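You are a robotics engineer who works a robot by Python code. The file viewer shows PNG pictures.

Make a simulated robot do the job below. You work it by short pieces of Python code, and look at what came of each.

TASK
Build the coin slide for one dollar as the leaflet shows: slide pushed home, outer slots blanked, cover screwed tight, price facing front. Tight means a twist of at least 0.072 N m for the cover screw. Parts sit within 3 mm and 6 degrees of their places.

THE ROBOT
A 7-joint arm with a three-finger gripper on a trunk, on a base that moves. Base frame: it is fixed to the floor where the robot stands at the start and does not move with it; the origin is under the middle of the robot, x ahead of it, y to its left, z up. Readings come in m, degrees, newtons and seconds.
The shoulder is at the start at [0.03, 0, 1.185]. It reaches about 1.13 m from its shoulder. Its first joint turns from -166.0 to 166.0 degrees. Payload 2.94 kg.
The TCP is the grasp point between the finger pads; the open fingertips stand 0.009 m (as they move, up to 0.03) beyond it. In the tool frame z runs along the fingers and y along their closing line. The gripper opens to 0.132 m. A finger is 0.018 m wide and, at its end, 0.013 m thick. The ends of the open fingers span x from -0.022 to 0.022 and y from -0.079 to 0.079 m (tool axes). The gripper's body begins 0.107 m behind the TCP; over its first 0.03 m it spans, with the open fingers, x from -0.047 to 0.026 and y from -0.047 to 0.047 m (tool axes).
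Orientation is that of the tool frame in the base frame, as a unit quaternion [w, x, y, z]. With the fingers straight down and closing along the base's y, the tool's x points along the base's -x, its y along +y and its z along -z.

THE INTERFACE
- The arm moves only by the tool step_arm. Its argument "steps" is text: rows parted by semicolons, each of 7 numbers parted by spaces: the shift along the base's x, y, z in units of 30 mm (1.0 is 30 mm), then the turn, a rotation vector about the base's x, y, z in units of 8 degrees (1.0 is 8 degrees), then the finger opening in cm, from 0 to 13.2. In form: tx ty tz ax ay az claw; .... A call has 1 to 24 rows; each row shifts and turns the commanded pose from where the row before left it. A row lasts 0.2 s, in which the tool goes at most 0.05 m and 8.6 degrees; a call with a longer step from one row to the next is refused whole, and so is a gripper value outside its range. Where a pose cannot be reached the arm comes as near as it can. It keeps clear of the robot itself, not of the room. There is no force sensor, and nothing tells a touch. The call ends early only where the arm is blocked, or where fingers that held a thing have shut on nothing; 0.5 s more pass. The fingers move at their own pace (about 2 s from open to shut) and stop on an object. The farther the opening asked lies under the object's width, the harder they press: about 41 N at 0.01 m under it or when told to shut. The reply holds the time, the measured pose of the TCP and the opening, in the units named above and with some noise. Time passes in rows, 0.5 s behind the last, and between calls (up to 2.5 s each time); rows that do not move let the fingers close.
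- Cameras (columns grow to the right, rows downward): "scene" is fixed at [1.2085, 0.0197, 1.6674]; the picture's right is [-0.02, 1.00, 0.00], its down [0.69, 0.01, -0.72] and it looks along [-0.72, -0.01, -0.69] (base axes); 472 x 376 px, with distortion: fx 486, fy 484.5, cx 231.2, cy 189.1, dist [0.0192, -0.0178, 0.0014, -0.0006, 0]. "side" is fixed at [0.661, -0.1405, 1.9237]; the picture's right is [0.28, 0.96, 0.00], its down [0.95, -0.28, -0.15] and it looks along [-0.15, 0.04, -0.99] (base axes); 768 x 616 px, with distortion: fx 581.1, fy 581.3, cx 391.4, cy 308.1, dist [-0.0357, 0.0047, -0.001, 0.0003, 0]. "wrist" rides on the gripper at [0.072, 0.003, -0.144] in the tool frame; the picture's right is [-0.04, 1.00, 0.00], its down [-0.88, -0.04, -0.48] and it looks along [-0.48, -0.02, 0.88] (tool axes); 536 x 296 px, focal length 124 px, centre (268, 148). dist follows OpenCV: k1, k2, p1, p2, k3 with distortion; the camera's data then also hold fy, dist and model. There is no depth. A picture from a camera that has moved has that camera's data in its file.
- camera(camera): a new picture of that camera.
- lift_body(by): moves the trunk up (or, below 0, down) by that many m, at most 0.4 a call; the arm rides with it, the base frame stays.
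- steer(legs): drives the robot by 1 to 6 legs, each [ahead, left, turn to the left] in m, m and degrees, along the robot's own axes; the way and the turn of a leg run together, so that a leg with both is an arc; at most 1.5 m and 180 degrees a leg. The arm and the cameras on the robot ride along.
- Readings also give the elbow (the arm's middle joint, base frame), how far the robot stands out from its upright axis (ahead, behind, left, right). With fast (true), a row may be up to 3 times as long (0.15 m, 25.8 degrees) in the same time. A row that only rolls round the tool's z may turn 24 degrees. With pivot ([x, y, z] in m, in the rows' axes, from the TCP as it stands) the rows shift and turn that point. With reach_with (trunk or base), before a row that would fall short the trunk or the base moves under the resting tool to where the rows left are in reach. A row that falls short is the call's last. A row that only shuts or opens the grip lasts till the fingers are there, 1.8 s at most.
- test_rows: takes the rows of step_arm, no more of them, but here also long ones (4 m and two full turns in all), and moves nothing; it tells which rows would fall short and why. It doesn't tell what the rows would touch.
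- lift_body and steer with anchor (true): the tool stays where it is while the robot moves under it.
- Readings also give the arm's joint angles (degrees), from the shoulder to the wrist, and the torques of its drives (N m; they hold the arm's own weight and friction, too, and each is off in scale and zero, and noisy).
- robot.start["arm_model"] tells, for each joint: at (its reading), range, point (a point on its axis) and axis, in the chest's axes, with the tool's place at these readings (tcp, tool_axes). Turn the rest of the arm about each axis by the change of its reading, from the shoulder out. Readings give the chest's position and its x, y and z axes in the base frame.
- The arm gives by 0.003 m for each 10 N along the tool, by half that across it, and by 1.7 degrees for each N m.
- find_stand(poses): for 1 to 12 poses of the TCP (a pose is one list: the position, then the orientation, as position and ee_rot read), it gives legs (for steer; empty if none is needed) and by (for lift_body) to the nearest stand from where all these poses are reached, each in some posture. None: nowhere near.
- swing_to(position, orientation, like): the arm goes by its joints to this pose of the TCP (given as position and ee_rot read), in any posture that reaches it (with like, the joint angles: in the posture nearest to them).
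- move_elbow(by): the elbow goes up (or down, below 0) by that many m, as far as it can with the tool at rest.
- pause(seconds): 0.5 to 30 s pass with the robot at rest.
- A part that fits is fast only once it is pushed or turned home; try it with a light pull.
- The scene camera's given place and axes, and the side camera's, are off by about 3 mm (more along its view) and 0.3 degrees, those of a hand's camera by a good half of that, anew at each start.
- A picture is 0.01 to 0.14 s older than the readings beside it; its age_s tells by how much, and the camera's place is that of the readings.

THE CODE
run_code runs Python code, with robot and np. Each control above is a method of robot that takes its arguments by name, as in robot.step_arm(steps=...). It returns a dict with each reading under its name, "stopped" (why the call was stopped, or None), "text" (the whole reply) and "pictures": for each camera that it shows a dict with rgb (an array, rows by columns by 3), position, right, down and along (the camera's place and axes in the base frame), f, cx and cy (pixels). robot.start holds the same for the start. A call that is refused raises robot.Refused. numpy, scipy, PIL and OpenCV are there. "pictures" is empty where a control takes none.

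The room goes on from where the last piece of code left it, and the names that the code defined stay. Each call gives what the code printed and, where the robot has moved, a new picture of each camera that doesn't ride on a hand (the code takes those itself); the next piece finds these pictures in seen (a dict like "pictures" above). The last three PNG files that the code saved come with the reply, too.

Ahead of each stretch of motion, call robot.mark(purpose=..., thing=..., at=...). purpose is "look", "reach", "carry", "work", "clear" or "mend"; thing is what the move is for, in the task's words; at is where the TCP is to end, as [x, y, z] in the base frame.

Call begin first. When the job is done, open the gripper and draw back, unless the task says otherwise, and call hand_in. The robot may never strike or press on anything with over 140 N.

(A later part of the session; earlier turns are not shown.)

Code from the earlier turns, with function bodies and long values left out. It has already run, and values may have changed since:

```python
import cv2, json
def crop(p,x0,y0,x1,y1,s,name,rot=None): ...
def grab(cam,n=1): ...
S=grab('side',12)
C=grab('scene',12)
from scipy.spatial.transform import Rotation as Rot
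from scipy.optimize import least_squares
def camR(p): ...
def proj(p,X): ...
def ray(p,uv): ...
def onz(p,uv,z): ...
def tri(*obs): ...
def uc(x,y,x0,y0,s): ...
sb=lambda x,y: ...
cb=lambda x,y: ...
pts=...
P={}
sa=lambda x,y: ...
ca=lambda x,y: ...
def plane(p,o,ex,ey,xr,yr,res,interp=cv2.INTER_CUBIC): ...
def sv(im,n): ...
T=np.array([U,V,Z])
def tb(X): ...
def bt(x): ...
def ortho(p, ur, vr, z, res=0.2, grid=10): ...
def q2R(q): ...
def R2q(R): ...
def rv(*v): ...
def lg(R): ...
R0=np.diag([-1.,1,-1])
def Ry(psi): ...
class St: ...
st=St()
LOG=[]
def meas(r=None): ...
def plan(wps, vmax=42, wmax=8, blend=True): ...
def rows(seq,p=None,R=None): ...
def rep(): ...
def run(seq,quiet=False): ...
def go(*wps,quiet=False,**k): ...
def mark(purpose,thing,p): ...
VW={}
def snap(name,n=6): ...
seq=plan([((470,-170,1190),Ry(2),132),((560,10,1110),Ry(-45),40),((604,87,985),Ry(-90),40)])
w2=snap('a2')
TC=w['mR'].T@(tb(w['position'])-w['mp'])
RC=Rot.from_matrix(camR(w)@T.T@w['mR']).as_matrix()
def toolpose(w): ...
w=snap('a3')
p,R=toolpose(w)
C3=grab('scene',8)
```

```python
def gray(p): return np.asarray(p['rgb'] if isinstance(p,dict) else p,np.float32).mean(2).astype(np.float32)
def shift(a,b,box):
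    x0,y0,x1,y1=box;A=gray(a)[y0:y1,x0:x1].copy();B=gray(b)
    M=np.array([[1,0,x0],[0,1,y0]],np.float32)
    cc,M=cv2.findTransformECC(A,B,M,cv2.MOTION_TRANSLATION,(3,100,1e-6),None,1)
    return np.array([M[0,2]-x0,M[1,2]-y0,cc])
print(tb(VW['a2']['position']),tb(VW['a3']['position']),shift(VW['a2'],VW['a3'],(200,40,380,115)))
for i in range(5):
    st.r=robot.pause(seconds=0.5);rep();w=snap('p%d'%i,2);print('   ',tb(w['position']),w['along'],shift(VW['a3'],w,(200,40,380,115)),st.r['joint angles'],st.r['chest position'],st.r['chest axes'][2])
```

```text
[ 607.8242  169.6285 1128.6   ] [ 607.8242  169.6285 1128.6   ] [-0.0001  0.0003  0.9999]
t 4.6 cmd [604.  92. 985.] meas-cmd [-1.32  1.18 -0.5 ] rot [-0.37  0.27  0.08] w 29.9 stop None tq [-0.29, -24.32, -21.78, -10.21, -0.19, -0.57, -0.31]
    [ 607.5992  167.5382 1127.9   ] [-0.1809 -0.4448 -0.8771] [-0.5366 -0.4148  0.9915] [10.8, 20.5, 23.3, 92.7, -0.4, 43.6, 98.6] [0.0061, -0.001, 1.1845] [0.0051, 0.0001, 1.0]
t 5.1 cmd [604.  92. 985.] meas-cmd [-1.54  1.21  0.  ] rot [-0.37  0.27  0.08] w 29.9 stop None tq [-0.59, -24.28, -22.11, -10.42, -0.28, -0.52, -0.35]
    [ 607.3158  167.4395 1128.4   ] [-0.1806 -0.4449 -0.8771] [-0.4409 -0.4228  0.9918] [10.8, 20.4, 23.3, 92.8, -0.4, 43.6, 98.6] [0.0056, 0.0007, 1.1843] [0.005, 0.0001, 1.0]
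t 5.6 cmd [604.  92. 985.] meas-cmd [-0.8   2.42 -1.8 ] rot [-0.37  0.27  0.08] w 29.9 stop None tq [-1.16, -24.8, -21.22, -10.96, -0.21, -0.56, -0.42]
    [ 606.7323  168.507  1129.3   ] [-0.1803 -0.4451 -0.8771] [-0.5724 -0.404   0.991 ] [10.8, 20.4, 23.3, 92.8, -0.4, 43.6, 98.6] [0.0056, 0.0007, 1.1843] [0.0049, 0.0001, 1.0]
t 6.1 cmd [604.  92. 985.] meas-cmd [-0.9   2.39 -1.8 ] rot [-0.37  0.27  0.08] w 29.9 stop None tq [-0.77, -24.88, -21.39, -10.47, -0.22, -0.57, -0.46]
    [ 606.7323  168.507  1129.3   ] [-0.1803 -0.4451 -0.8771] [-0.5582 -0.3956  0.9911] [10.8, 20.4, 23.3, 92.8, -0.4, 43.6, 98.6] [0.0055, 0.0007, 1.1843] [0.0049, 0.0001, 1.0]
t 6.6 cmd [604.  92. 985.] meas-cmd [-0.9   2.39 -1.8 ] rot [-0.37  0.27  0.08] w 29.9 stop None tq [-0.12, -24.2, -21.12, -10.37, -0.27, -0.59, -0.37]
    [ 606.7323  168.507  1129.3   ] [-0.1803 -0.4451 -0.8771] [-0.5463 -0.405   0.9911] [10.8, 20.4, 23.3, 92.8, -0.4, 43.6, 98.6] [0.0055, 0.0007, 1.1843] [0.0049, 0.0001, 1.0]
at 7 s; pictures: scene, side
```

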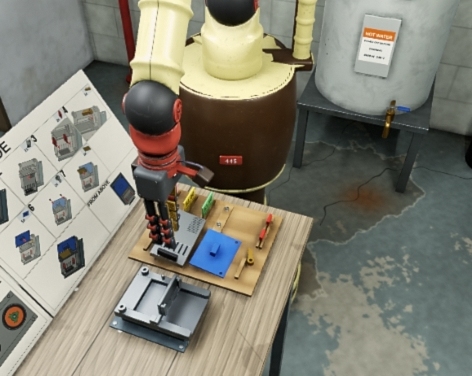

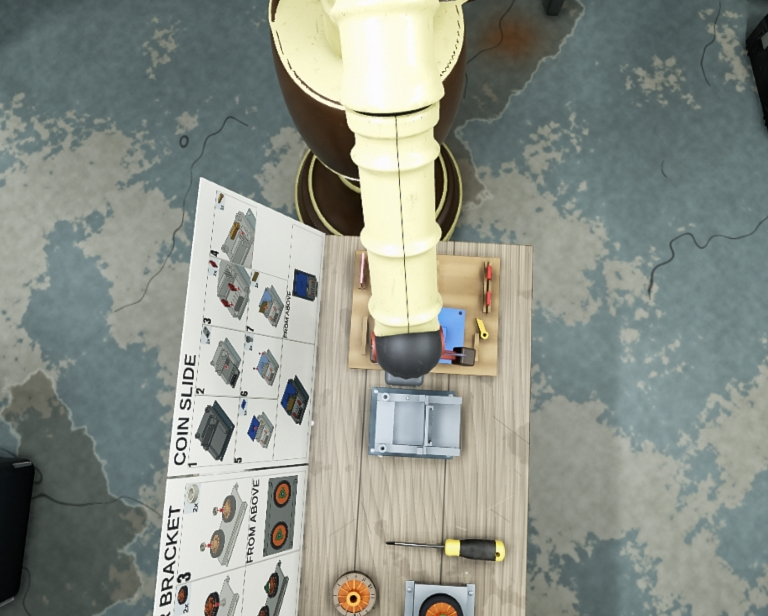

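```python
src=r'''
import numpy as np, cv2, time
from scipy.spatial.transform import Rotation as Rot
def rv(*v): return Rot.from_rotvec(np.radians(np.array(v,float).ravel())).as_matrix()
def prism(xy,z0,z1,name,top=None,smooth=0):
    xy=np.array(xy,float);n=len(xy)
    if np.sum(xy[:,0]*np.roll(xy[:,1],-1)-xy[:,1]*np.roll(xy[:,0],-1))<0: xy=xy[::-1]
    a=np.c_[xy,np.full(n,z0)];b=np.c_[xy,np.full(n,z1)]
    F=[(top or name+'.t',b),(name+'.b',a[::-1])]
    for i in range(n):
        j=(i+1)%n;F.append((name+'.%d'%(i//smooth if smooth else i),np.array([a[i],a[j],b[j],b[i]])))
    return F
def box(x0,x1,y0,y1,z0,z1,name,top=None):
    x0,x1=sorted((x0,x1));y0,y1=sorted((y0,y1));z0,z1=sorted((z0,z1))
    return prism([(x0,y0),(x1,y0),(x1,y1),(x0,y1)],z0,z1,name,top)
def circ(x,y,r,n=16):
    t=np.arange(n)*2*np.pi/n;r=r*np.sqrt(2*np.pi/n/np.sin(2*np.pi/n));return np.c_[x+r*np.cos(t),y+r*np.sin(t)]
def cyl(x,y,r,z0,z1,name,top=None,smooth=8): return prism(circ(x,y,r),z0,z1,name,top,smooth)
def disc(x,y,r,z,name): return [(name,np.c_[circ(x,y,r),np.full(16,z)])]
def rect(x0,x1,y0,y1,z,name): return [(name,np.array([(x0,y0,z),(x1,y0,z),(x1,y1,z),(x0,y1,z)],float))]
def lathe(prof,names,n=16):
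    F=[]
    for (z0,r0),(z1,r1),nm in zip(prof[:-1],prof[1:],names):
        a=np.c_[circ(0,0,max(r0,.01),n),np.full(n,z0)];b=np.c_[circ(0,0,max(r1,.01),n),np.full(n,z1)]
        for i in range(n):
            j=(i+1)%n;F.append((nm,np.array([a[i],a[j],b[j],b[i]])))
    return F
def xf(F,R,p): return [(n,v@R.T+p) for n,v in F]
def cproj(c,X):
    q=(X-c['p'])@c['R'].T;z=q[...,2];x=q[...,0]/z;y=q[...,1]/z
    if c.get('dist') is not None:
        k1,k2,p1,p2,k3=c['dist']; r2=x*x+y*y; g=1+k1*r2+k2*r2**2
        x,y=x*g+2*p1*x*y+p2*(r2+2*x*x), y*g+p1*(r2+2*y*y)+2*p2*x*y
    return np.stack([c['f']*x+c['cx'],c['fy']*y+c['cy']],-1),z
_G={}
def grid(c,roi,SS,jit=True):
    key=(roi,SS,jit,c['f'],c['cx'],c['cy'])
    if key not in _G:
        if len(_G)>60:_G.clear()
        x0,y0,x1,y1=roi
        I,J=np.meshgrid(np.arange((x1-x0)*SS),np.arange((y1-y0)*SS))
        if jit: X=x0-.5+(I+((J*2%SS if SS%2 else J%SS)+.5)/SS)/SS;Y=y0-.5+(J+((SS-1-(I*2%SS if SS%2 else I%SS))+.5)/SS)/SS
        else: X=x0-.5+(I+.5)/SS;Y=y0-.5+(J+.5)/SS
        xd=(X-c['cx'])/c['f'];yd=(Y-c['cy'])/c['fy'];x,y=xd,yd
        if c.get('dist') is not None:
            k1,k2,p1,p2,k3=c['dist']
            for _ in range(4):
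                r2=x*x+y*y; g=1+k1*r2+k2*r2**2
                x,y=(xd-2*p1*x*y-p2*(r2+2*x*x))/g,(yd-p1*(r2+2*y*y)-2*p2*x*y)/g
        _G[key]=(x.astype(np.float32),y.astype(np.float32),(J//SS)*(x1-x0)+I//SS)
    return _G[key]
def raster(c,F,roi,SS,ids,jit=True):
    X,Y,pix=grid(c,roi,SS,jit);H,W=X.shape
    D=np.zeros((H,W),np.float32);ID=np.zeros((H,W),np.int32)
    if not F: return ID,pix
    A=np.vstack([v for n,v in F]);UV,Zs=cproj(c,A);Q=(A-c['p'])@c['R'].T
    ln=np.array([len(v) for n,v in F]);s=np.r_[0,np.cumsum(ln)[:-1]]
    nx=np.arange(len(A))+1;nx[s+ln-1]=s
    E=np.cross(Q,Q[nx]);N=np.add.reduceat(E,s);dd=(N*Q[s]).sum(1)
    G=(UV-[roi[0]-.5,roi[1]-.5])*SS
    lo=np.clip(np.floor(np.minimum.reduceat(G,s))-1,0,[W,H]).astype(int);hi=np.clip(np.ceil(np.maximum.reduceat(G,s))+1,0,[W,H]).astype(int)
    ok=(dd<-1e-9)&(np.minimum.reduceat(Zs,s)>5)&(hi>lo).all(1)
    E=E.tolist()
    for k in np.nonzero(ok)[0]:
        sl=(slice(lo[k,1],hi[k,1]),slice(lo[k,0],hi[k,0]));x=X[sl];y=Y[sl];n=(N[k]/dd[k]).tolist()
        iz=n[0]*x+n[1]*y+n[2];m=iz>D[sl]
        for e in E[s[k]:s[k]+ln[k]]: m&=(e[0]*x+e[1]*y<=-e[2])
        if m.any():
            D[sl][m]=iz[m];ID[sl][m]=ids.setdefault(F[k][0],len(ids))
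    return ID,pix
def blur(A,s):
    if A.shape[2]>128: return np.dstack([blur(A[...,i:i+128],s) for i in range(0,A.shape[2],128)])
    return cv2.GaussianBlur(np.ascontiguousarray(A),(0,0),s,borderType=cv2.BORDER_REPLICATE).reshape(A.shape)
def cover(c,F,roi,SS,ids,n=None):
    ID,pix=raster(c,F,roi,SS,ids);n=n or len(ids);h,w=roi[3]-roi[1],roi[2]-roi[0]
    return ID,pix,np.bincount((pix*n+ID).ravel(),minlength=h*w*n).reshape(h,w,n).astype(np.float32)/SS**2
class Trk(dict):
    def __init__(s,*a): dict.__init__(s,*a);s.used=set()
    def __getitem__(s,k): s.used.add(k);return dict.__getitem__(s,k)
def term(t,P,free,step,SS=4,tile=9,jac=True):
    Pt=Trk(P);c=t['cam'](Pt);F=t['model'](Pt);roi=t['roi'];ids={'bg':0}
    SS=t.get('SS',SS);tile=t.get('tile',tile)
    ID,pix,cov=cover(c,F,roi,SS,ids);n=len(ids);h,w,_=cov.shape;sg=t.get('sig',c['sig'])
    B=blur(cov,sg);I=t['img'][roi[1]:roi[3],roi[0]:roi[2]].astype(np.float32)
    bad=[i for k,i in ids.items() if k[0]=='!']
    ok=np.ones((h,w),bool)
    if bad: ok=cv2.dilate((cov[...,bad].sum(2)>0).astype(np.uint8),np.ones((t.get('dil',5),)*2,np.uint8))==0
    if 'mask' in t: ok&=t['mask'][roi[1]:roi[3],roi[0]:roi[2]]
    ok&=cv2.dilate((cov.max(2)<1).astype(np.uint8),cv2.getStructuringElement(cv2.MORPH_ELLIPSE,(t.get('band',5),)*2))>0
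    ok[0]=ok[-1]=False;ok[:,0]=ok[:,-1]=False
    names=[k for k in free if k in Pt.used] if jac else [];dB=[]
    for k in names:
        d=0
        for sgn in (1,-1):
            Q=dict(P);Q[k]+=sgn*step(k,t)
            ID2,_=raster(t['cam'](Q),t['model'](Q),roi,SS,dict(ids));ID2=np.where(ID2>=n,ID,ID2);ch=ID2!=ID
            d=d+sgn*(np.bincount(pix[ch]*n+ID2[ch],minlength=h*w*n)-np.bincount(pix[ch]*n+ID[ch],minlength=h*w*n))
        dB.append(blur(d.reshape(h,w,n).astype(np.float32),sg)[ok]/(2*step(k,t)*SS**2))
    ys,xs=np.nonzero(ok);Bo=B[ok];Io=I[ok];m=len(names)
    if len(ys)<5: return [],np.zeros((0,0)),np.zeros(0),0,I,I
    dB=np.array(dB).reshape(m,len(ys),n)
    cg=np.linalg.solve(Bo.T@Bo+.02*np.eye(n),Bo.T@Io+.02*Io.mean(0))
    tid=(ys//tile)*1000+xs//tile;H=np.zeros((m,m));g=np.zeros(m);M=I*.35;ss=0;lam=t.get('lam',.15)
    for q in np.unique(tid):
        s=np.nonzero(tid==q)[0];f=np.nonzero(Bo[s].sum(0)>1e-3)[0];b=Bo[s][:,f].astype(float)
        K=np.linalg.inv(b.T@b+lam*np.eye(len(f)));col=cg.copy();col[f]=K@(b.T@Io[s]+lam*cg[f])
        mod=b@col[f];r=Io[s]-mod;M[ys[s],xs[s]]=mod;ss+=(r**2).sum()
        if m:
            J=dB[:,s]@col;Jp=J-np.einsum('pq,kqc->kpc',b@K@b.T,J)
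            wt=t.get('wt',1)/(12*((r**2).mean()+6+.004*mod.var(0).mean()))
            H+=wt*np.einsum('kpc,lpc->kl',J,Jp);g+=wt*np.einsum('kpc,pc->k',J,r)
    t['cols']={k:cg[i] for k,i in ids.items()}
    return names,H,g,np.sqrt(ss/Io.size),I,M
def overlay(t,P,s=8,col=(255,0,255)):
    roi=t['roi'];ID,_=raster(t['cam'](P),t['model'](P),roi,s,{'bg':0},jit=False)
    im=np.clip(cv2.resize(t['img'][roi[1]:roi[3],roi[0]:roi[2]].astype(np.float32),None,fx=s,fy=s,interpolation=cv2.INTER_CUBIC),0,255)
    e=np.zeros(ID.shape,bool);e[:,1:]|=ID[:,1:]!=ID[:,:-1];e[1:]|=ID[1:]!=ID[:-1]
    im[e]=im[e]*.35+np.array(col)*.65;return im.astype(np.uint8)
def hcat(ims,maxw=1700):
    rows=[];cur=[]
    for im in ims:
        if cur and sum(i.shape[1]+4 for i in cur)+im.shape[1]>maxw: rows.append(cur);cur=[]
        cur.append(im)
    rows.append(cur);out=[]
    for r in rows:
        h=max(i.shape[0] for i in r);out.append(np.hstack([np.pad(i,((0,h-i.shape[0]+4),(0,4),(0,0))) for i in r]))
    w=max(o.shape[1] for o in out);return np.vstack([np.pad(o,((0,0),(0,w-o.shape[1]),(0,0))) for o in out])
'''
exec(src)
import os;print(os.cpu_count())
PT=P;P={};PR={}
def par(**k):
    for n,(m,s) in k.items(): P[n]=float(m);PR[n]=(float(m),s)
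def pose_par(n,p,r,sp,sr):
    for i,a in enumerate('xyz'): par(**{n+'_'+a:(p[i],np.broadcast_to(sp,3)[i]),n+'_r'+a:(r[i],np.broadcast_to(sr,3)[i])})
def pp(P,n): return np.array([P[n+'_x'],P[n+'_y'],P[n+'_z']])
def pr(P,n): return rv(P[n+'_rx'],P[n+'_ry'],0)@rv(0,0,P[n+'_rz'])
def keys(*pre): return [k for k in P if any(k.startswith(a+'_') for a in pre)]
def orth(R): return Rot.from_matrix(R).as_matrix()
PIV=np.array([620.,130,890])
def fixcam(p,n,sig):
    Rb=orth(camR(p)@T.T);pb=tb(p['position'])
    def f(P):
        dR=pr(P,n); return dict(R=Rb@dR.T,p=PIV+dR@(pb-PIV)+pp(P,n),f=p['f'],fy=p['fy'],cx=p['cx'],cy=p['cy'],dist=p['dist'],sig=sig)
    return f
pose_par('S',(0,0,0),(0,0,0),7,.3);pose_par('C',(0,0,0),(0,0,0),7,.3);pose_par('M',(0,0,0),(0,0,0),2,.25)
camS=fixcam(S,'S',.6);camC=fixcam(C,'C',.6)
RC=orth(np.mean([camR(w)@T.T@w['mR'] for w in VW.values()],0));TC=np.array([72.3,3.,-144.2])
def tool(P,n):
    w=VW[n]
    if 'tR' not in w:
        w['tR']=orth((camR(w)@T.T).T@RC);w['tp']=(tb(w['position'])-w['tR']@TC+w['mp'])/2
    return pr(P,n)@w['tR'],w['tp']+pp(P,n)
WS=[.9]
def wcam(n):
    if n+'_x' not in P: pose_par(n,(0,0,0),(0,0,0),.6,.05)
    def f(P):
        R,p=tool(P,n);return dict(R=RC@pr(P,'M').T@R.T,p=p+R@(TC+pp(P,'M')),f=124.4,fy=124.4,cx=267.5,cy=147.5,dist=None,sig=WS[0])
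    return f
def cray(c,uv):
    K=np.array([[c['f'],0,c['cx']],[0,c['fy'],c['cy']],[0,0,1]])
    xy=cv2.undistortPoints(np.array([[uv]],float),K,np.zeros(5) if c['dist'] is None else c['dist'])[0,0]
    d=c['R'].T@[xy[0],xy[1],1];return d/np.linalg.norm(d)
def ctri(*obs):
    A=np.zeros((3,3));b=np.zeros(3)
    for c,uv in obs:
        d=cray(c,uv);M=np.eye(3)-np.outer(d,d);A+=M;b+=M@c['p']
    X=np.linalg.solve(A,b);return X.round(2),[np.round(cproj(c,X)[0]-uv,2) for c,uv in obs]
def conz(c,uv,z): d=cray(c,uv);return c['p']+d*(z-c['p'][2])/d[2]
# point bundle adjustment for a first alignment
w3=lambda x,y:uc(x,y,0,0,3)
o1={'screw1':(694,89),'screw2':(760,143),'ch1':(839,91),'ch2':(936,181),'pawl':(931,52),'tray2':(1028,98),'sl3':(695,276),'sl1':(836,361),'sl2':(883,284),'cv4':(777,179),'hf1':(1022,228),'hf2':(1115,311)}
o2={'screw1':uc(369,649,120,5,7),'screw2':uc(556,641,120,5,7),'ch1':uc(623,398,120,5,7),'ch2':uc(981,392,120,5,7),'pawl':uc(735,129,120,5,7),'boss2':uc(708,1022,280,35,10),'sl3':uc(638,1001,120,5,7),'sl1':uc(1064,977,120,5,7),'sl2':uc(1052,722,120,5,7),'cv4':uc(644,697,120,5,7),'cv1':uc(1018,694,120,5,7),'hf1':uc(251,149,280,35,10),'hf2':uc(978,116,280,35,10),'tray3':uc(30,16,120,5,7)}
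c1,c2=wcam('a1'),wcam('a2')
for n in('a1','a2'): pose_par(n,(0,0,0),(0,0,0),1.5,.15)
fr=keys('S','C','M','a1','a2');nm=[k for k in pts if k not in('pinktop','yt','gt','red1')]
def res(x):
    Q=dict(P);Q.update(zip(fr,x));X=x[len(fr):].reshape(-1,3);r=[(Q[k]-PR[k][0])/PR[k][1] for k in fr]
    cs=[camS(Q),camC(Q),c1(Q),c2(Q)];uv=[cproj(c,X)[0] for c in cs]
    for i,k in enumerate(nm):
        r+=list((uv[0][i]-sb(*pts[k][0]))/.25)+list((uv[1][i]-cb(*pts[k][1]))/.25)
        if k in o1:r+=list((uv[2][i]-w3(*o1[k]))/.35)
        if k in o2:r+=list((uv[3][i]-o2[k])/.25)
    return np.array(r)
s=least_squares(res,np.r_[np.zeros(len(fr)),np.ravel([tb(PT[k]) for k in nm])],loss='soft_l1');P.update(zip(fr,s.x))
print(np.sqrt(np.mean(s.fun**2)),{k:round(P[k],2) for k in fr})
PX=dict(zip(nm,s.x[len(fr):].reshape(-1,3)))
for k in nm:print(k,PX[k].round(1))
cS,cC,cW=camS(P),camC(P),c2(P)
print('wall top',ctri((cW,uc(408,668,280,35,10)),(cC,uc(720,166,103,258,10))),ctri((cW,uc(905,650,280,35,10)),(cC,uc(545,468,103,258,10))))
print('bridge',ctri((cW,uc(230,607,280,35,10)),(cS,uc(686,178,360,378,10))),ctri((cC,uc(545,650,103,258,10)),(cS,uc(660,762,360,378,10))))
print('handle',ctri((cW,uc(1050,785,120,5,7)),(cC,uc(428,612,135,195,10))),ctri((cW,uc(1060,940,120,5,7)),(cC,uc(226,545,135,195,10))))
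print('knob',ctri((cW,uc(860,512,120,5,7)),(cC,uc(803,588,135,195,10))),ctri((cW,uc(863,568,120,5,7)),(cC,uc(755,567,135,195,10))))
print('blank',ctri((cW,uc(437,90,120,5,7)),(cC,uc(1262,430,135,195,10))),ctri((cW,uc(198,105,120,5,7)),(cC,uc(1330,275,135,195,10))))
```

```text
2
0.8339832315453041 {'S_x': np.float64(-1.04), 'S_rx': np.float64(0.02), 'S_y': np.float64(-3.31), 'S_ry': np.float64(-0.01), 'S_z': np.float64(0.06), 'S_rz': np.float64(-0.09), 'C_x': np.float64(-2.71), 'C_rx': np.float64(-0.1), 'C_y': np.float64(2.82), 'C_ry': np.float64(-0.04), 'C_z': np.float64(1.12), 'C_rz': np.float64(-0.19), 'M_x': np.float64(-1.1), 'M_rx': np.float64(0.0), 'M_y': np.float64(-0.02), 'M_ry': np.float64(0.01), 'M_z': np.float64(0.1), 'M_rz': np.float64(-0.19), 'a1_x': np.float64(1.27), 'a1_rx': np.float64(-0.01), 'a1_y': np.float64(-0.0), 'a1_ry': np.float64(-0.01), 'a1_z': np.float64(0.88), 'a1_rz': np.float64(0.03), 'a2_x': np.float64(-0.95), 'a2_rx': np.float64(0.03), 'a2_y': np.float64(0.02), 'a2_ry': np.float64(0.01), 'a2_z': np.float64(-0.97), 'a2_rz': np.float64(0.02)}
boss1 [665.   70.2 919.2]
boss2 [751.5  69.9 918.9]
pin [665.3 108.4 918.4]
screw1 [427.2 145.9 882.4]
screw2 [476.8 145.8 880.8]
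ch1 [507.  198.4 875.7]
ch2 [593.3 196.  876.2]
pawl [545.2 242.7 881. ]
tray1 [616.2  -0.  869.9]
tray2 [617.2 268.  868.4]
tray3 [399.9 269.2 872.1]
sl1 [608.5  49.  895. ]
sl2 [607.  120.3 884.9]
sl3 [478.5  47.  895.4]
bolt [760.5  51.5 870. ]
cv1 [598.6 129.7 886.8]
cv2 [600.2 204.5 873.7]
cv3 [500.4 207.5 874.8]
cv4 [498.2 131.7 883.9]
hf1 [658.7 202.1 908.4]
hf2 [758.8 202.1 907.1]
wall top (array([675.08, 139.7 , 950.44]), [array([-0.07, -0.49]), array([-0.35, -0.09])]) (array([741.73, 138.46, 949.05]), [array([-0.  , -0.04]), array([-0.03, -0.01])])
bridge (array([659.48, 143.83, 915.54]), [array([ 0.09, -0.12]), array([-0.1 , -0.07])]) (array([757.76, 143.28, 918.62]), [array([ 0.19, -0.05]), array([-0.16,  0.11])])
handle (array([606.23, 110.26, 908.66]), [array([-0.03, -0.15]), array([-0.13, -0.04])]) (array([607.55,  68.09, 912.63]), [array([0.01, 0.33]), array([0.28, 0.16])])
knob (array([563.51, 172.34, 892.31]), [array([-0.13, -0.19]), array([-0.16,  0.04])]) (array([562.49, 160.97, 892.92]), [array([-0.29, -0.45]), array([-0.39,  0.06])])
blank (array([491.04, 247.28, 892.37]), [array([0.37, 0.24]), array([ 0.13, -0.15])]) (array([442.7 , 247.49, 891.31]), [array([0.94, 0.38]), array([ 0.22, -0.38])])
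at 7 s; pictures: none, as the robot has not moved
```

```python
pose_par('H',(708.3,70,910),(0,0,0),3,(.03,.03,1))
par(h_w=(49.5,1),h_in=(36.6,1),h_back=(-13,1.5),h_front=(132.5,1.5),h_rear=(17.5,1.5),h_fl=(-7,2),h_bot=(-14,3),h_bs=(43.1,.7),h_br=(6.5,.7),h_hr=(2.7,.5),h_bh=(9,1.5),
    h_pv=(38.2,1),h_pr=(2.5,.5),h_ph=(8.3,1.5),h_p0=(58.5,1.5),h_p1=(68.8,1.5),h_b1=(73.7,1.5),h_pi=(38.5,1.5),h_brh=(9,2),h_ww=(33.3,1),h_wh=(39.5,2),h_gi=(30,1),h_g1=(77.7,1.5),h_g2=(80.5,1.5),h_li=(26.5,1.5),h_gh=(37,3),h_g0=(3,3),h_rh=(0,1),
    h_basez=(-41,2),h_bw=(59,2),h_bb=(-25,2),h_bf=(124,2),h_pw=(40,5),h_pb=(-3,6),h_pf=(115,6))
def housing(P):
    g=lambda k:P['h_'+k];F=[]
    F+=box(-g('w'),g('w'),g('back'),g('front'),g('bot'),g('fl'),'floor')
    F+=box(-g('in'),g('in'),g('back'),g('rear'),g('fl'),g('rh'),'rear','railtop')
    for s in(-1,1):
        n='LR'[s>0]
        F+=box(s*g('in'),s*g('w'),g('back'),g('front'),g('fl'),0,'rail'+n,'railtop')
        F+=cyl(s*g('bs'),0,g('br'),0,g('bh'),'boss'+n)+disc(s*g('bs'),0,g('hr'),g('bh')+.03,'hole'+n)
        F+=box(s*g('pi'),s*g('w'),g('p0'),g('p1'),0,g('bh'),'pad'+n)
        F+=box(s*g('gi'),s*g('ww'),g('b1'),g('g2'),g('g0'),g('gh'),'g'+n,'gt')+box(s*g('li'),s*g('gi'),g('g1'),g('g2'),g('g0'),g('gh'),'l'+n,'gt')
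    F+=cyl(-g('bs'),g('pv'),g('pr'),0,g('ph'),'pin',smooth=16)
    F+=box(-g('w'),g('w'),g('p1'),g('b1'),0,g('brh'),'bridge')+box(-g('ww'),g('ww'),g('p1'),g('b1'),g('brh'),g('wh'),'wall')
    F+=box(-g('bw'),g('bw'),g('bb'),g('bf'),g('basez')-3,g('basez'),'base')
    al={'railR.1':'floor.1','railL.3':'floor.3','padR.1':'floor.1','padL.3':'floor.3','bridge.1':'floor.1','bridge.3':'floor.3','bridge.2':'wall.2','bridge.0':'wall.0','gR.1':'wall.1','gL.3':'wall.3','lL.2':'gL.2','lR.2':'gR.2','railL.2':'floor.2','railR.2':'floor.2'}
    return xf([(al.get(n,n),v) for n,v in F],pr(P,'H'),pp(P,'H'))
# slide: origin on its top face at the middle of the handle end; local -y is the way it goes in
pose_par('L',(607.8,84.7,890),(-7.5,0,-89.2-1.8),3,3)
par(s_w=(36,.7),s_l=(130,1.5),s_t=(6,1.5),s_pitch=(10.5,.3),s_s0=(23,1),s_s1=(48,1),s_sw=(1.5,.4),s_hw=(22,1),s_h0=(0,1),s_h1=(5,1.5),s_hh=(20,3))
def slide0(P):
    g=lambda k:P['s_'+k]
    F=box(-g('w'),g('w'),-g('l'),0,-g('t'),0,'slide')+box(-g('hw'),g('hw'),-g('h1'),-g('h0'),0,g('hh'),'handle')
    for i in range(6):
        x=(i-2.5)*g('pitch');F+=rect(x-g('sw'),x+g('sw'),-g('s1'),-g('s0'),.03,'slot%d'%i)
    F+=rect(-29,-10,-125,-87,.03,'!teeth')
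    return F
def slide(P,n='L'): return xf(slide0(P),pr(P,n),pp(P,n))
# cover: origin on its top face midway between the holes; local +y to the front
pose_par('K',(550.1,197.2,876),(-8,0,178.4),3,3)
par(k_w=(50,1),k_b=(-8.5,1),k_f=(67.5,1),k_t=(2,1),k_hs=(43.1,.5),k_hr=(2.8,.5),k_kw=(13,1),k_k0=(26,2),k_k1=(37,2),k_kh=(13,2))
def cover0(P):
    g=lambda k:P['k_'+k]
    return box(-g('w'),g('w'),g('b'),g('f'),-g('t'),0,'cover')+box(-g('kw'),g('kw'),g('k0'),g('k1'),0,g('kh'),'knob')+disc(-g('hs'),0,g('hr'),.03,'chL')+disc(g('hs'),0,g('hr'),.03,'chR')
def lid(P,n='K'): return xf(cover0(P),pr(P,n),pp(P,n))
def tipz(w): return float(np.interp(w,[0,30,70,100,132],[28,30,28,22,9]))
def gripmask(n,Pq=None):
    R,p=tool(Pq or P,n);h=VW[n]['w']/2;z=tipz(2*h)
    F=box(-9,9,-h-12,-h,z-20,z,'!f1')+box(-10,10,-h-19,-h,z-75,z-14,'!f1')+box(-22,22,h,h+12,z-20,z,'!f2')+box(-23,23,h,h+19,z-75,z-14,'!f2')+box(-47,26,-47,47,-130,-100,'!body')
    F+=box(-10,10,-max(h+19,38),-min(h,20),-107,z-70,'!f1')+box(-23,23,min(h,20),max(h+19,38),-107,z-70,'!f2')
    return xf(F,R,p)
def mk(img,cam,model,occ=None,pad=4,focus=None,**k):
    c=cam(P);uv=cproj(c,np.vstack([v for n,v in model(P)]) if focus is None else np.array(focus,float))[0];im=img['rgb'] if isinstance(img,dict) else img
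    lo=np.maximum(np.floor(uv.min(0))-pad,0).astype(int);hi=np.minimum(np.ceil(uv.max(0))+pad+1,im.shape[1::-1]).astype(int)
    occ=occ or []
    return dict(img=im,cam=cam,model=lambda P:model(P)+occ,roi=tuple(int(a) for a in(lo[0],lo[1],hi[0],hi[1])),**k)
def wt(n,model,occ=None,mask=True,**k):
    cam=wcam(n);return mk(VW[n],cam,model,(gripmask(n) if mask else [])+(occ or []),**k)
def stepf(k,t):
    if k[-3:] in('_rx','_ry','_rz'): return .12 if (k[:-3] in VW or k[:-3]=='M') else .25 if k[0:2] in('S_','C_') else .7
    return .45
def fit(terms,free,it=4,extra=None,show=True,damp=1.):
    ix={k:i for i,k in enumerate(free)};t0=time.time()
    for _ in range(it):
        H=np.diag([1/PR[k][1]**2 for k in free]);g=np.array([(PR[k][0]-P[k])/PR[k][1]**2 for k in free]);rs=[]
        for t in terms:
            nm,h,gg,r,I,M=term(t,P,free,stepf);i=[ix[k] for k in nm];rs.append(round(float(r),1))
            if i: H[np.ix_(i,i)]+=h;g[i]+=gg
        if extra:
            r0=np.array(extra(P));J=np.array([(np.array(extra({**P,k:P[k]+.01}))-r0)/.01 for k in free]).T;H+=J.T@J;g-=J.T@r0
        d=np.linalg.solve(H,g)*damp
        for k in free:P[k]+=float(np.clip(d[ix[k]],-2,2))
    sd=np.sqrt(np.diag(np.linalg.inv(H)));fit.H=H;fit.sd=dict(zip(free,sd))
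    print('rms',rs,'last step %.2f'%np.abs(d).max(),'%.0fs'%(time.time()-t0))
    if show: print(' '.join('%s=%.2f(%.2f)'%(k,P[k],s) for k,s in zip(free,sd) if show is True or k in show))
def ov(terms,name,s=7): sv(hcat([overlay(t,P,s) for t in terms]),name)
def cmp(terms,name,s=6):
    ims=[]
    for t in terms:
        *_,I,M=term(dict(t,band=41),P,[],stepf,jac=False);ims+=[np.clip(cv2.resize(a,None,fx=s,fy=s,interpolation=cv2.INTER_CUBIC),0,255).astype(np.uint8) for a in(I,M)]
    sv(hcat(ims),name)
snap('b1',10)
tH=[mk(S,camS,housing),mk(C,camC,housing),wt('b1',housing),wt('a1',housing)]
fit(tH,keys('H','h'),3);ov(tH,'a.png')
```

```text
rms [12.2, 12.1, 7.8, 7.8] last step 0.73 8s
H_x=708.19(0.03) H_rx=-0.06(0.03) H_y=69.72(0.07) H_ry=-0.03(0.02) H_z=908.09(0.08) H_rz=-0.27(0.03) h_w=50.05(0.03) h_in=36.51(0.05) h_back=-13.94(0.10) h_front=131.77(0.09) h_rear=16.89(0.10) h_fl=-9.71(0.15) h_bot=-14.98(0.45) h_bs=43.18(0.06) h_br=6.77(0.09) h_hr=3.22(0.10) h_bh=12.14(0.15) h_pv=38.08(0.17) h_pr=2.42(0.17) h_ph=12.07(0.53) h_p0=58.35(0.15) h_p1=68.57(0.09) h_b1=73.89(0.09) h_pi=38.28(0.15) h_brh=12.02(0.26) h_ww=32.97(0.09) h_wh=41.96(0.20) h_gi=28.65(0.17) h_g1=77.91(0.16) h_g2=80.99(0.13) h_li=24.90(0.15) h_gh=38.43(0.19) h_g0=6.31(0.92) h_rh=0.56(0.15) h_basez=-39.52(0.22) h_bw=60.33(0.08) h_bb=-25.35(0.30) h_bf=125.15(0.19) h_pw=40.00(5.00) h_pb=-3.00(6.00) h_pf=115.00(6.00)
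at 7 s; pictures: a.png
```

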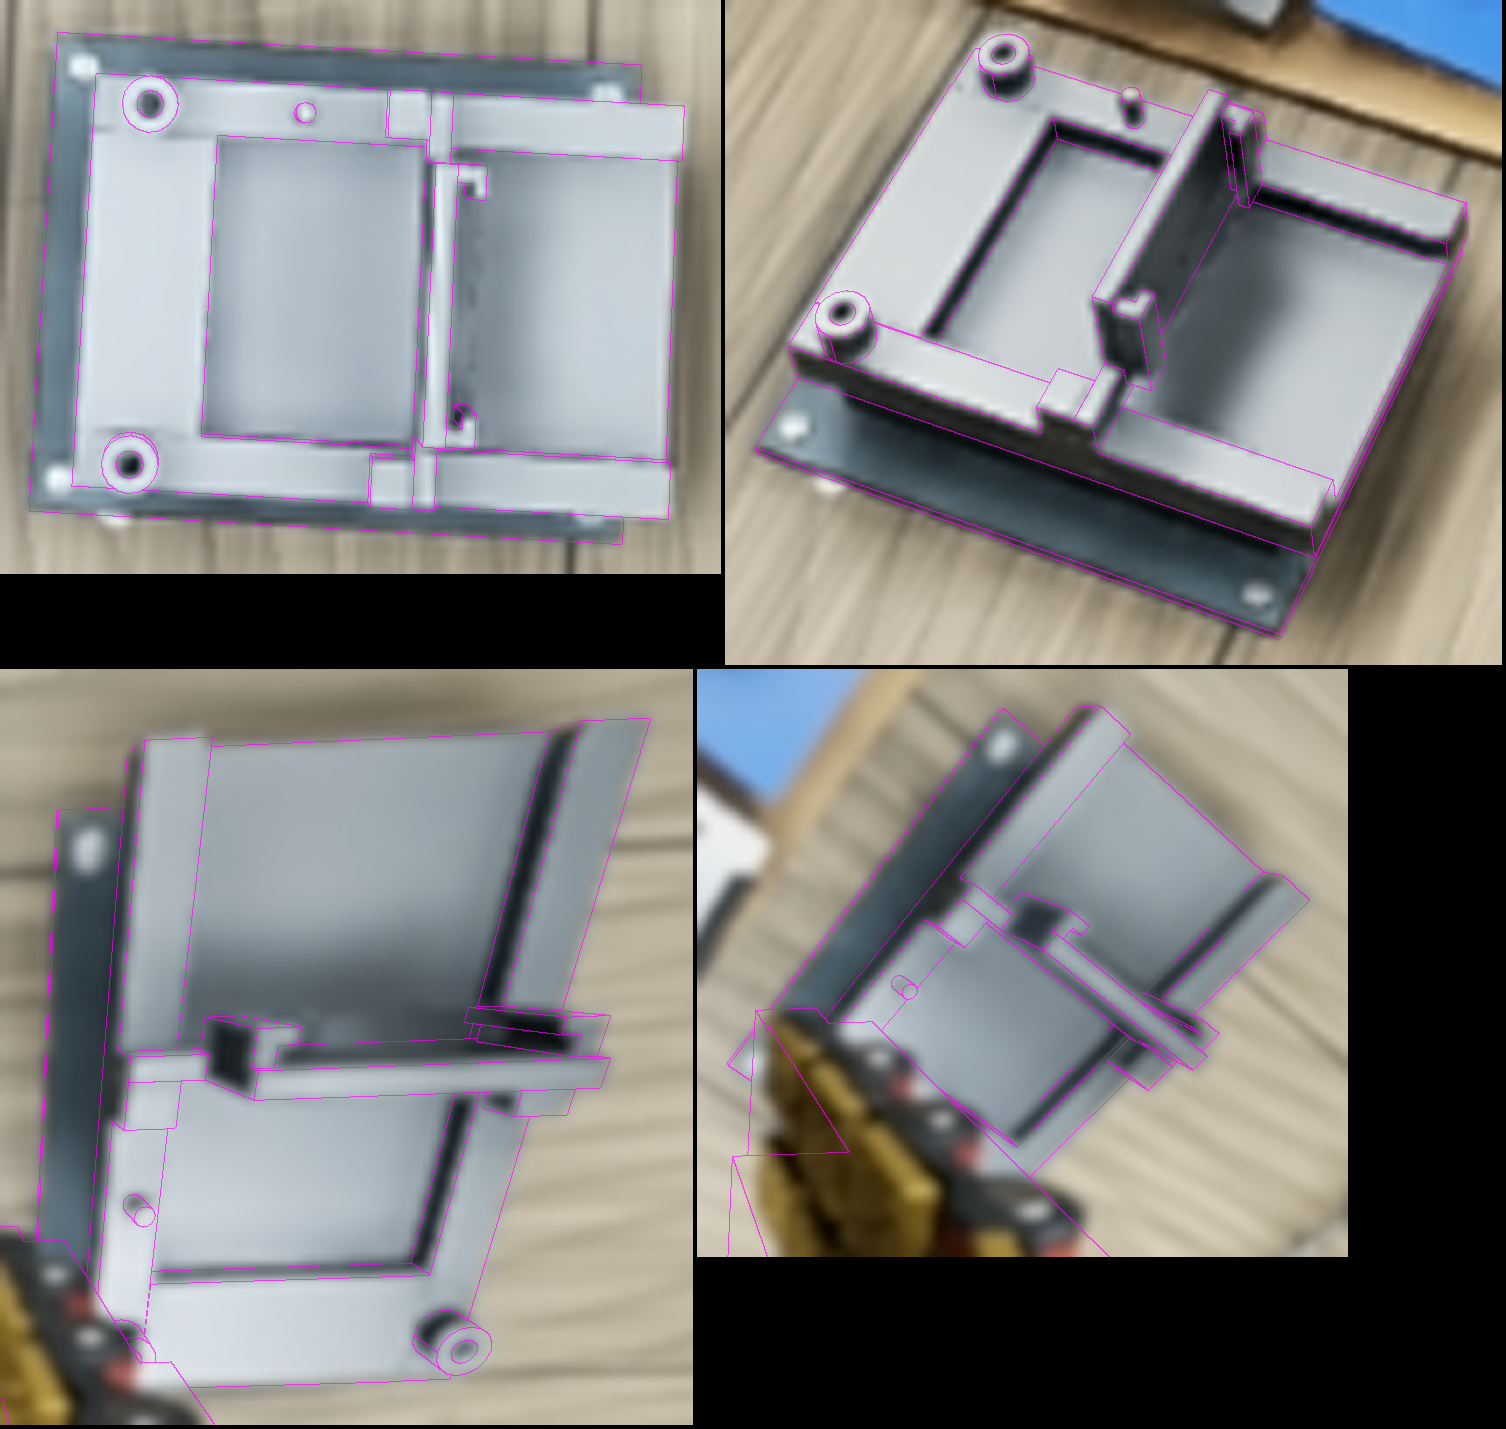

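```python
for t in tH[:3]:
    print([round(float(term(dict(t,sig=s),P,[],stepf,jac=False)[3]),2) for s in(.2,.35,.45,.55,.65,.75,.85,.95,1.1)])
sl=lambda P:slide(P)+lid(P)
tL=[mk(S,camS,sl),mk(C,camC,sl),wt('b1',sl),wt('a1',sl)]
fit(tL,keys('L','s','K','k'),4);ov(tL,'a.png')
```

```text
[12.08, 12.01, 11.86, 11.95, 12.29, 12.74, 13.21, 13.68, 14.35]
[13.89, 13.53, 12.49, 11.83, 11.88, 12.33, 12.98, 13.73, 14.96]
[10.57, 10.29, 9.36, 8.39, 7.82, 7.58, 7.55, 7.65, 7.98]
rms [15.9, 12.6, 8.8, 8.0] last step 0.90 4s
L_x=607.81(0.11) L_rx=-10.56(0.16) L_y=83.86(0.05) L_ry=-0.68(0.12) L_z=889.97(0.10) L_rz=-89.11(0.06) s_w=36.48(0.04) s_l=130.74(0.16) s_t=1.61(0.19) s_pitch=10.49(0.02) s_s0=23.16(0.18) s_s1=48.59(0.17) s_sw=1.41(0.06) s_hw=20.91(0.10) s_h0=0.64(0.11) s_h1=6.90(0.14) s_hh=18.33(0.35) K_x=550.23(0.05) K_rx=-7.58(0.16) K_y=196.76(0.07) K_ry=-0.06(0.13) K_z=875.53(0.08) K_rz=178.41(0.06) k_w=50.21(0.06) k_b=-9.20(0.09) k_f=67.46(0.09) k_t=0.15(0.06) k_hs=43.16(0.09) k_hr=3.01(0.09) k_kw=13.21(0.12) k_k0=26.33(0.16) k_k1=37.37(0.12) k_kh=11.57(0.36)
at 7 s; pictures: a.png
```

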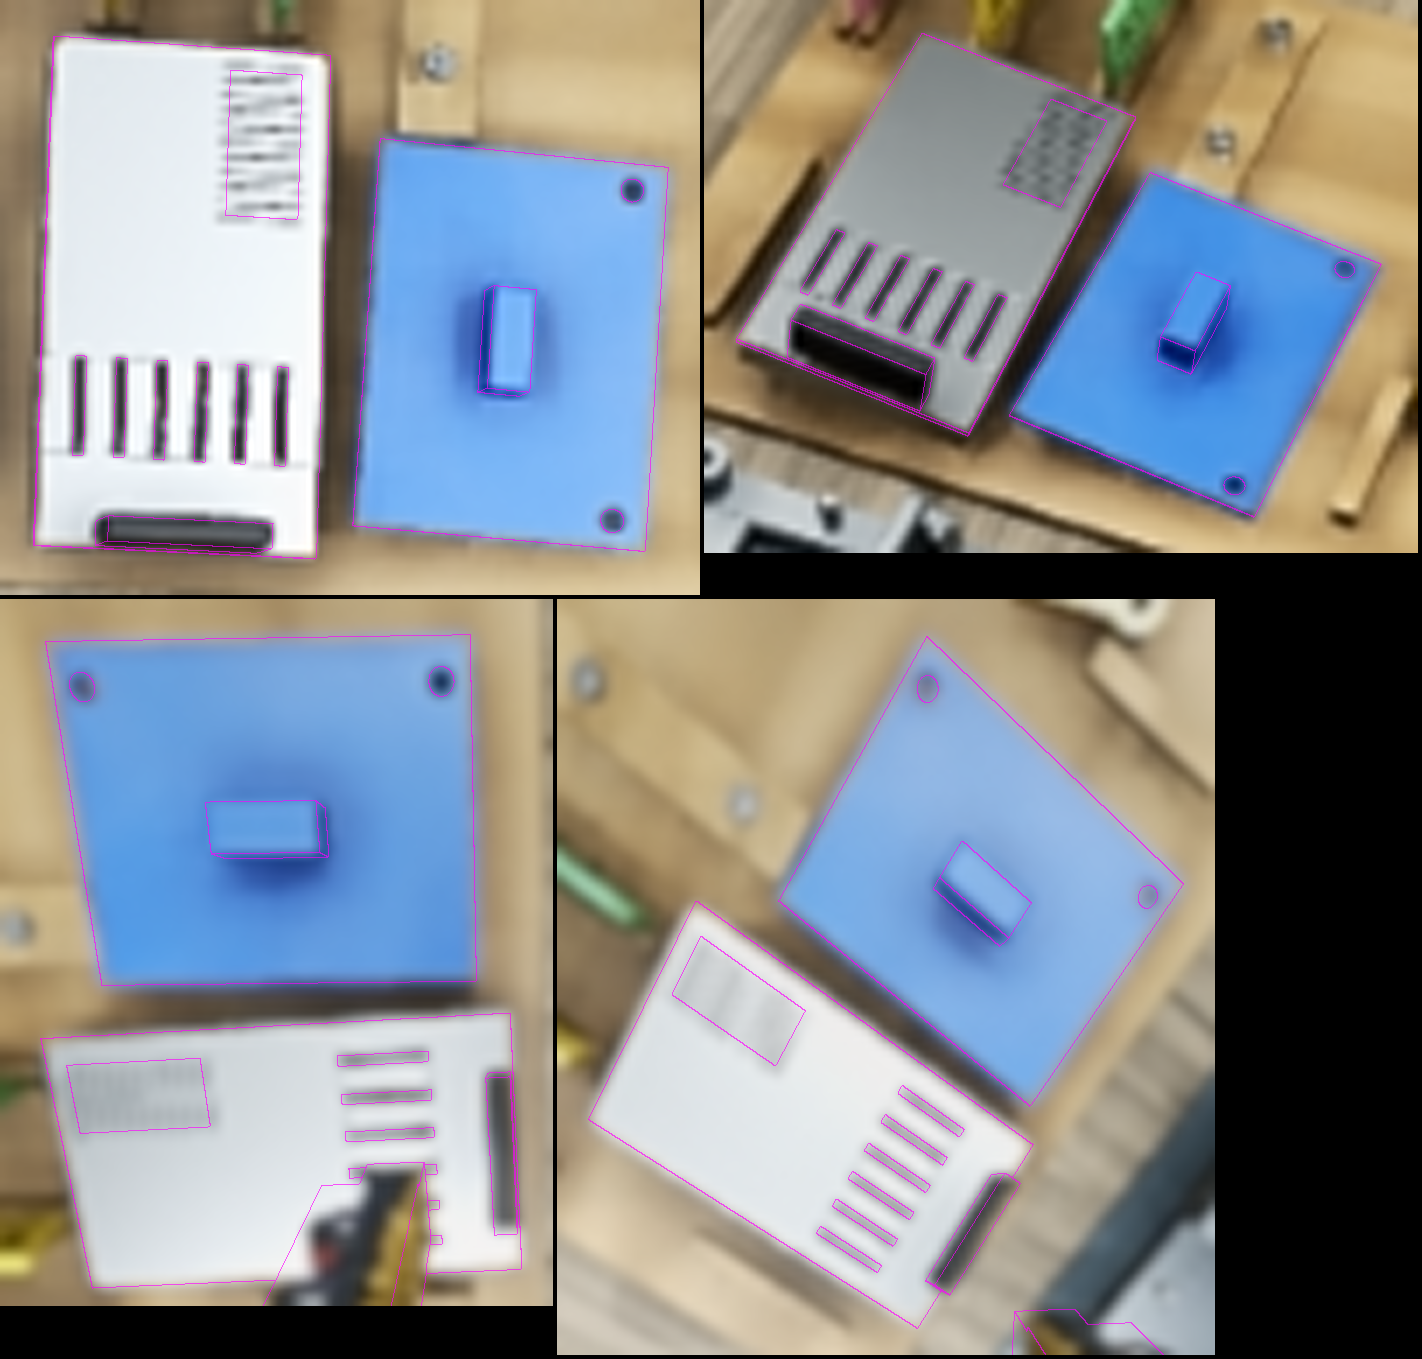

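```python
camS=fixcam(S,'S',.52);camC=fixcam(C,'C',.58);WS[0]=.8
def lin(im,g=2.2): return (255*(np.clip(im,0,255)/255.)**g).astype(np.float32)
par(s_t=(9,.5),k_t=(2.5,.15))
def slide0(P):
    g=lambda k:P['s_'+k]
    F=box(-g('w'),g('w'),-g('l'),0,-g('t'),0,'slide')+box(-g('hw'),g('hw'),-g('h1'),-g('h0'),0,g('hh'),'handle')
    for i in range(6):
        x=(i-2.5)*g('pitch');F+=rect(x-g('sw'),x+g('sw'),-g('s1'),-g('s0'),.03,'slot%d'%i)
    F+=rect(-28,-10,-125,-87,.03,'!teeth')
    return F
tH=[mk(S,camS,housing),mk(C,camC,housing),wt('b1',housing),wt('a1',housing)]
tL=[mk(S,camS,sl),mk(C,camC,sl),wt('b1',sl),wt('a1',sl)]
P0=dict(P)
for gm in(1,2.2):
    P.update(P0)
    tt=[dict(t,img=lin(t['img'],gm)) for t in tH+tL]
    fit(tt,[k for k in keys('H','h','L','s','K','k','S','C','M','a1','b1') if k not in('k_t',)],4)
cmp([tt[5],tt[6],tt[1],tt[2]],'a.png',4)
```

```text
rms [11.6, 11.1, 6.5, 7.3, 11.9, 10.5, 7.0, 7.5] last step 0.65 20s
S_x=-1.24(0.56) S_rx=0.13(0.06) S_y=-2.97(0.56) S_ry=0.06(0.06) S_z=-0.47(0.64) S_rz=0.09(0.03) C_x=-3.00(0.57) C_rx=0.15(0.05) C_y=2.89(0.56) C_ry=0.19(0.05) C_z=-0.03(0.64) C_rz=0.07(0.03) M_x=-0.41(0.19) M_rx=0.04(0.03) M_y=-0.14(0.18) M_ry=-0.05(0.03) M_z=-0.34(0.37) M_rz=-0.23(0.03) a1_x=2.39(0.56) a1_rx=0.05(0.05) a1_y=0.16(0.55) a1_ry=0.18(0.06) a1_z=-1.35(0.55) a1_rz=0.04(0.04) H_x=708.32(0.56) H_rx=-0.00(0.03) H_y=70.17(0.56) H_ry=0.01(0.03) H_z=906.90(0.63) H_rz=-0.08(0.03) h_w=50.11(0.04) h_in=36.61(0.05) h_back=-13.86(0.09) h_front=131.94(0.09) h_rear=16.97(0.09) h_fl=-9.71(0.12) h_bot=-15.40(0.45) h_bs=43.27(0.05) h_br=6.84(0.08) h_hr=3.22(0.08) h_bh=12.04(0.13) h_pv=37.92(0.15) h_pr=2.47(0.14) h_ph=11.79(0.48) h_p0=58.53(0.15) h_p1=68.67(0.09) h_b1=73.71(0.09) h_pi=38.31(0.18) h_brh=12.07(0.26) h_ww=32.93(0.08) h_wh=41.92(0.19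) h_gi=28.55(0.13) h_g1=77.99(0.15) h_g2=81.06(0.12) h_li=25.09(0.16) h_gh=38.77(0.18) h_g0=11.46(0.52) h_rh=0.37(0.16) h_basez=-39.72(0.20) h_bw=60.33(0.08) h_bb=-26.47(0.23) h_bf=125.37(0.18) h_pw=40.00(5.00) h_pb=-3.00(6.00) h_pf=115.00(6.00) L_x=607.61(0.56) L_rx=-11.22(0.14) L_y=84.25(0.56) L_ry=-0.09(0.14) L_z=889.41(0.63) L_rz=-88.72(0.05) s_w=36.44(0.03) s_l=130.39(0.14) s_t=9.24(0.36) s_pitch=10.50(0.01) s_s0=23.05(0.13) s_s1=48.29(0.13) s_sw=1.48(0.03) s_hw=21.00(0.09) s_h0=0.59(0.08) s_h1=7.75(0.11) s_hh=16.37(0.26) K_x=549.79(0.56) K_rx=-6.97(0.17) K_y=196.99(0.56) K_ry=1.13(0.14) K_z=875.82(0.63) K_rz=178.66(0.06) k_w=49.91(0.06) k_b=-9.14(0.09) k_f=67.76(0.09) k_hs=43.04(0.08) k_hr=3.02(0.08) k_kw=13.00(0.11) k_k0=26.38(0.15) k_k1=37.47(0.12) k_kh=11.96(0.30) b1_x=-0.33(0.53) b1_rx=-0.04(0.03) b1_y=0.00(0.53) b1_ry=0.03(0.03) b1_z=0.37(0.53) b1_rz=0.02(0.03)
rms [14.6, 11.2, 6.5, 7.1, 13.4, 9.6, 7.0, 7.8] last step 0.69 19s
S_x=-1.61(0.55) S_rx=0.04(0.06) S_y=-3.10(0.55) S_ry=0.04(0.05) S_z=-0.81(0.70) S_rz=0.20(0.02) C_x=-3.26(0.56) C_rx=0.02(0.04) C_y=2.90(0.56) C_ry=0.04(0.05) C_z=-0.15(0.69) C_rz=0.21(0.03) M_x=-0.60(0.18) M_rx=-0.01(0.03) M_y=-0.92(0.18) M_ry=-0.02(0.03) M_z=0.23(0.48) M_rz=-0.26(0.03) a1_x=1.56(0.56) a1_rx=-0.08(0.05) a1_y=0.59(0.55) a1_ry=-0.03(0.06) a1_z=-1.19(0.55) a1_rz=0.08(0.04) H_x=708.03(0.55) H_rx=-0.00(0.03) H_y=70.40(0.56) H_ry=-0.01(0.03) H_z=907.18(0.69) H_rz=0.06(0.03) h_w=49.82(0.03) h_in=36.86(0.04) h_back=-13.79(0.08) h_front=131.68(0.08) h_rear=16.58(0.08) h_fl=-11.61(0.13) h_bot=-17.68(0.42) h_bs=43.12(0.05) h_br=6.98(0.07) h_hr=3.41(0.07) h_bh=12.25(0.13) h_pv=38.01(0.16) h_pr=2.86(0.15) h_ph=12.16(0.59) h_p0=58.19(0.14) h_p1=68.49(0.08) h_b1=73.37(0.08) h_pi=38.21(0.16) h_brh=11.11(0.21) h_ww=33.12(0.08) h_wh=41.75(0.18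) h_gi=28.94(0.15) h_g1=78.00(0.17) h_g2=81.05(0.11) h_li=25.51(0.16) h_gh=38.82(0.20) h_g0=8.66(0.68) h_rh=0.43(0.18) h_basez=-40.19(0.22) h_bw=60.45(0.08) h_bb=-26.88(0.21) h_bf=124.78(0.15) h_pw=40.00(5.00) h_pb=-3.00(6.00) h_pf=115.00(6.00) L_x=606.96(0.56) L_rx=-11.13(0.14) L_y=84.14(0.55) L_ry=-0.51(0.13) L_z=889.20(0.69) L_rz=-88.56(0.04) s_w=36.10(0.03) s_l=129.90(0.12) s_t=8.84(0.39) s_pitch=10.51(0.01) s_s0=22.49(0.12) s_s1=48.32(0.12) s_sw=1.75(0.03) s_hw=21.41(0.08) s_h0=0.06(0.10) s_h1=7.73(0.10) s_hh=16.38(0.25) K_x=549.18(0.56) K_rx=-6.28(0.16) K_y=196.61(0.56) K_ry=0.37(0.14) K_z=875.25(0.69) K_rz=178.69(0.05) k_w=49.72(0.05) k_b=-8.91(0.08) k_f=66.94(0.08) k_hs=43.11(0.08) k_hr=3.30(0.07) k_kw=13.23(0.11) k_k0=26.24(0.14) k_k1=37.29(0.12) k_kh=12.67(0.31) b1_x=-0.14(0.53) b1_rx=-0.07(0.03) b1_y=-0.06(0.53) b1_ry=-0.01(0.03) b1_z=0.37(0.53) b1_rz=0.07(0.03)
at 7 s; pictures: a.png
```

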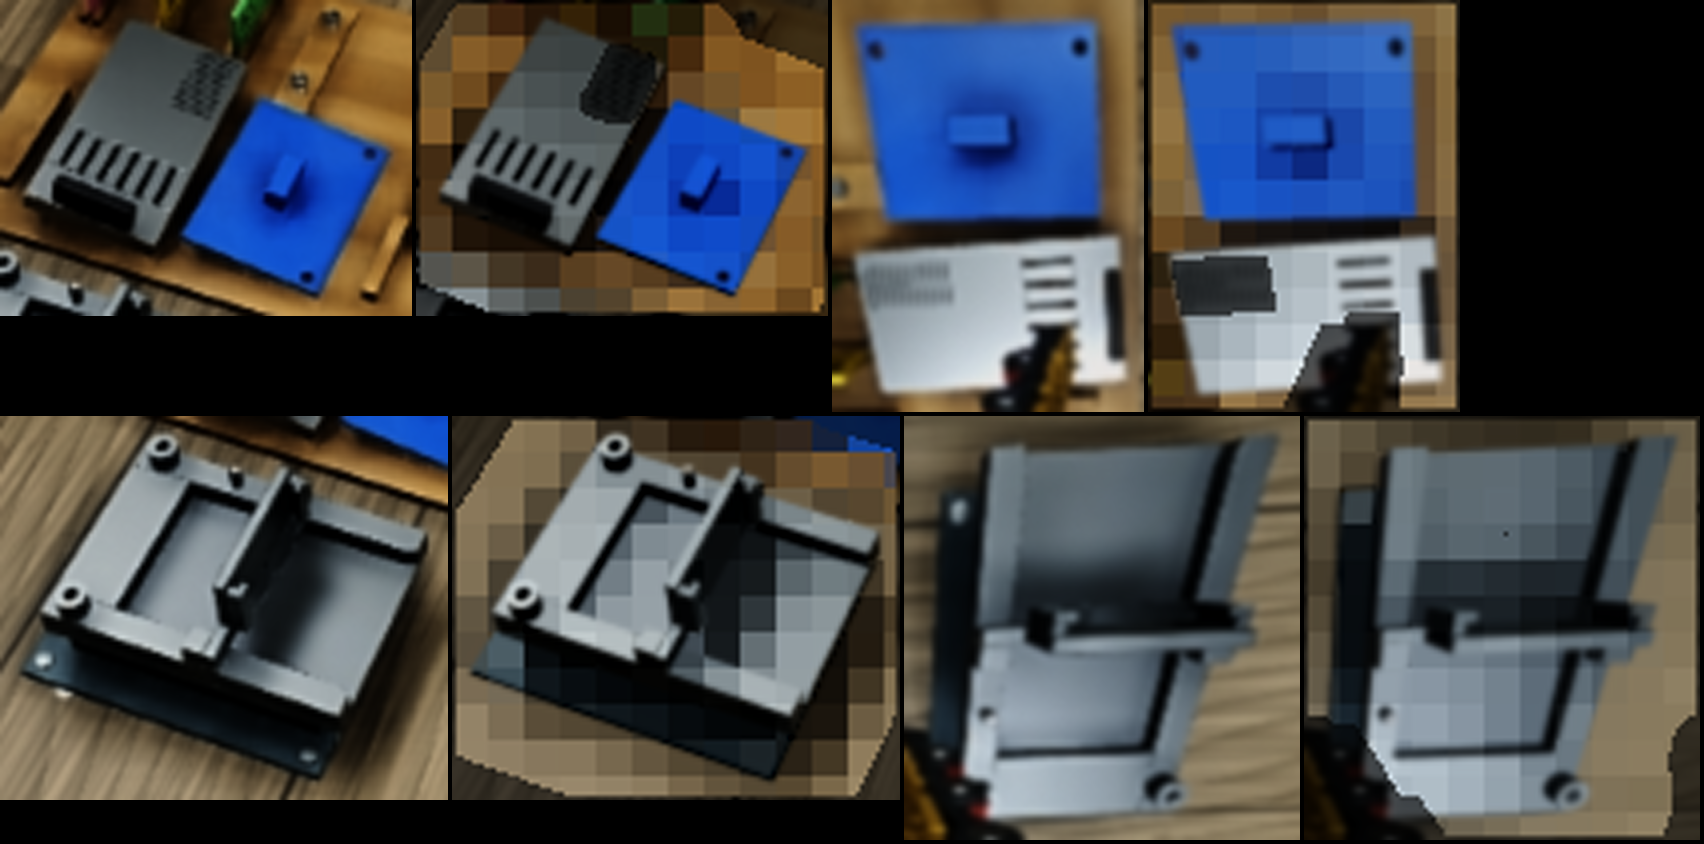

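```python
_mk=mk
def mk(img,cam,model,occ=None,**k):
    t=_mk(img,cam,model,occ,**k);t['raw']=t['img'];t['img']=lin(t['img'],2.0);return t
def ov(terms,name,s=7,raw=False):
    ims=[]
    for t in terms:
        if raw: ims.append(overlay(dict(t,img=t['raw'],model=lambda P:[]),P,s))
        ims.append(overlay(dict(t,img=t['raw']),P,s))
    sv(hcat(ims),name)
def fing(n,z=None):
    R,p=tool(P,n);h=VW[n]['w']/2;z=z or tipz(2*h)
    return xf(box(-9,9,-h-3,-h,z-22,z,'f1')+box(4,22,h,h+3,z-22,z,'f2')+box(-22,-4,h,h+3,z-22,z,'f3'),R,p)
C3=grab('scene',8)
tt=[wt(n,lambda P,n=n:fing(n),mask=False,pad=8) for n in('b1','a1')]+[mk(C3,camC,lambda P:fing('b1'),pad=6)]
ov(tt[:1]+tt[2:],'a.png',14,raw=True);ov(tt[1:2],'b.png',14,raw=True)
```

```text
at 7 s; pictures: a.png, b.png
```

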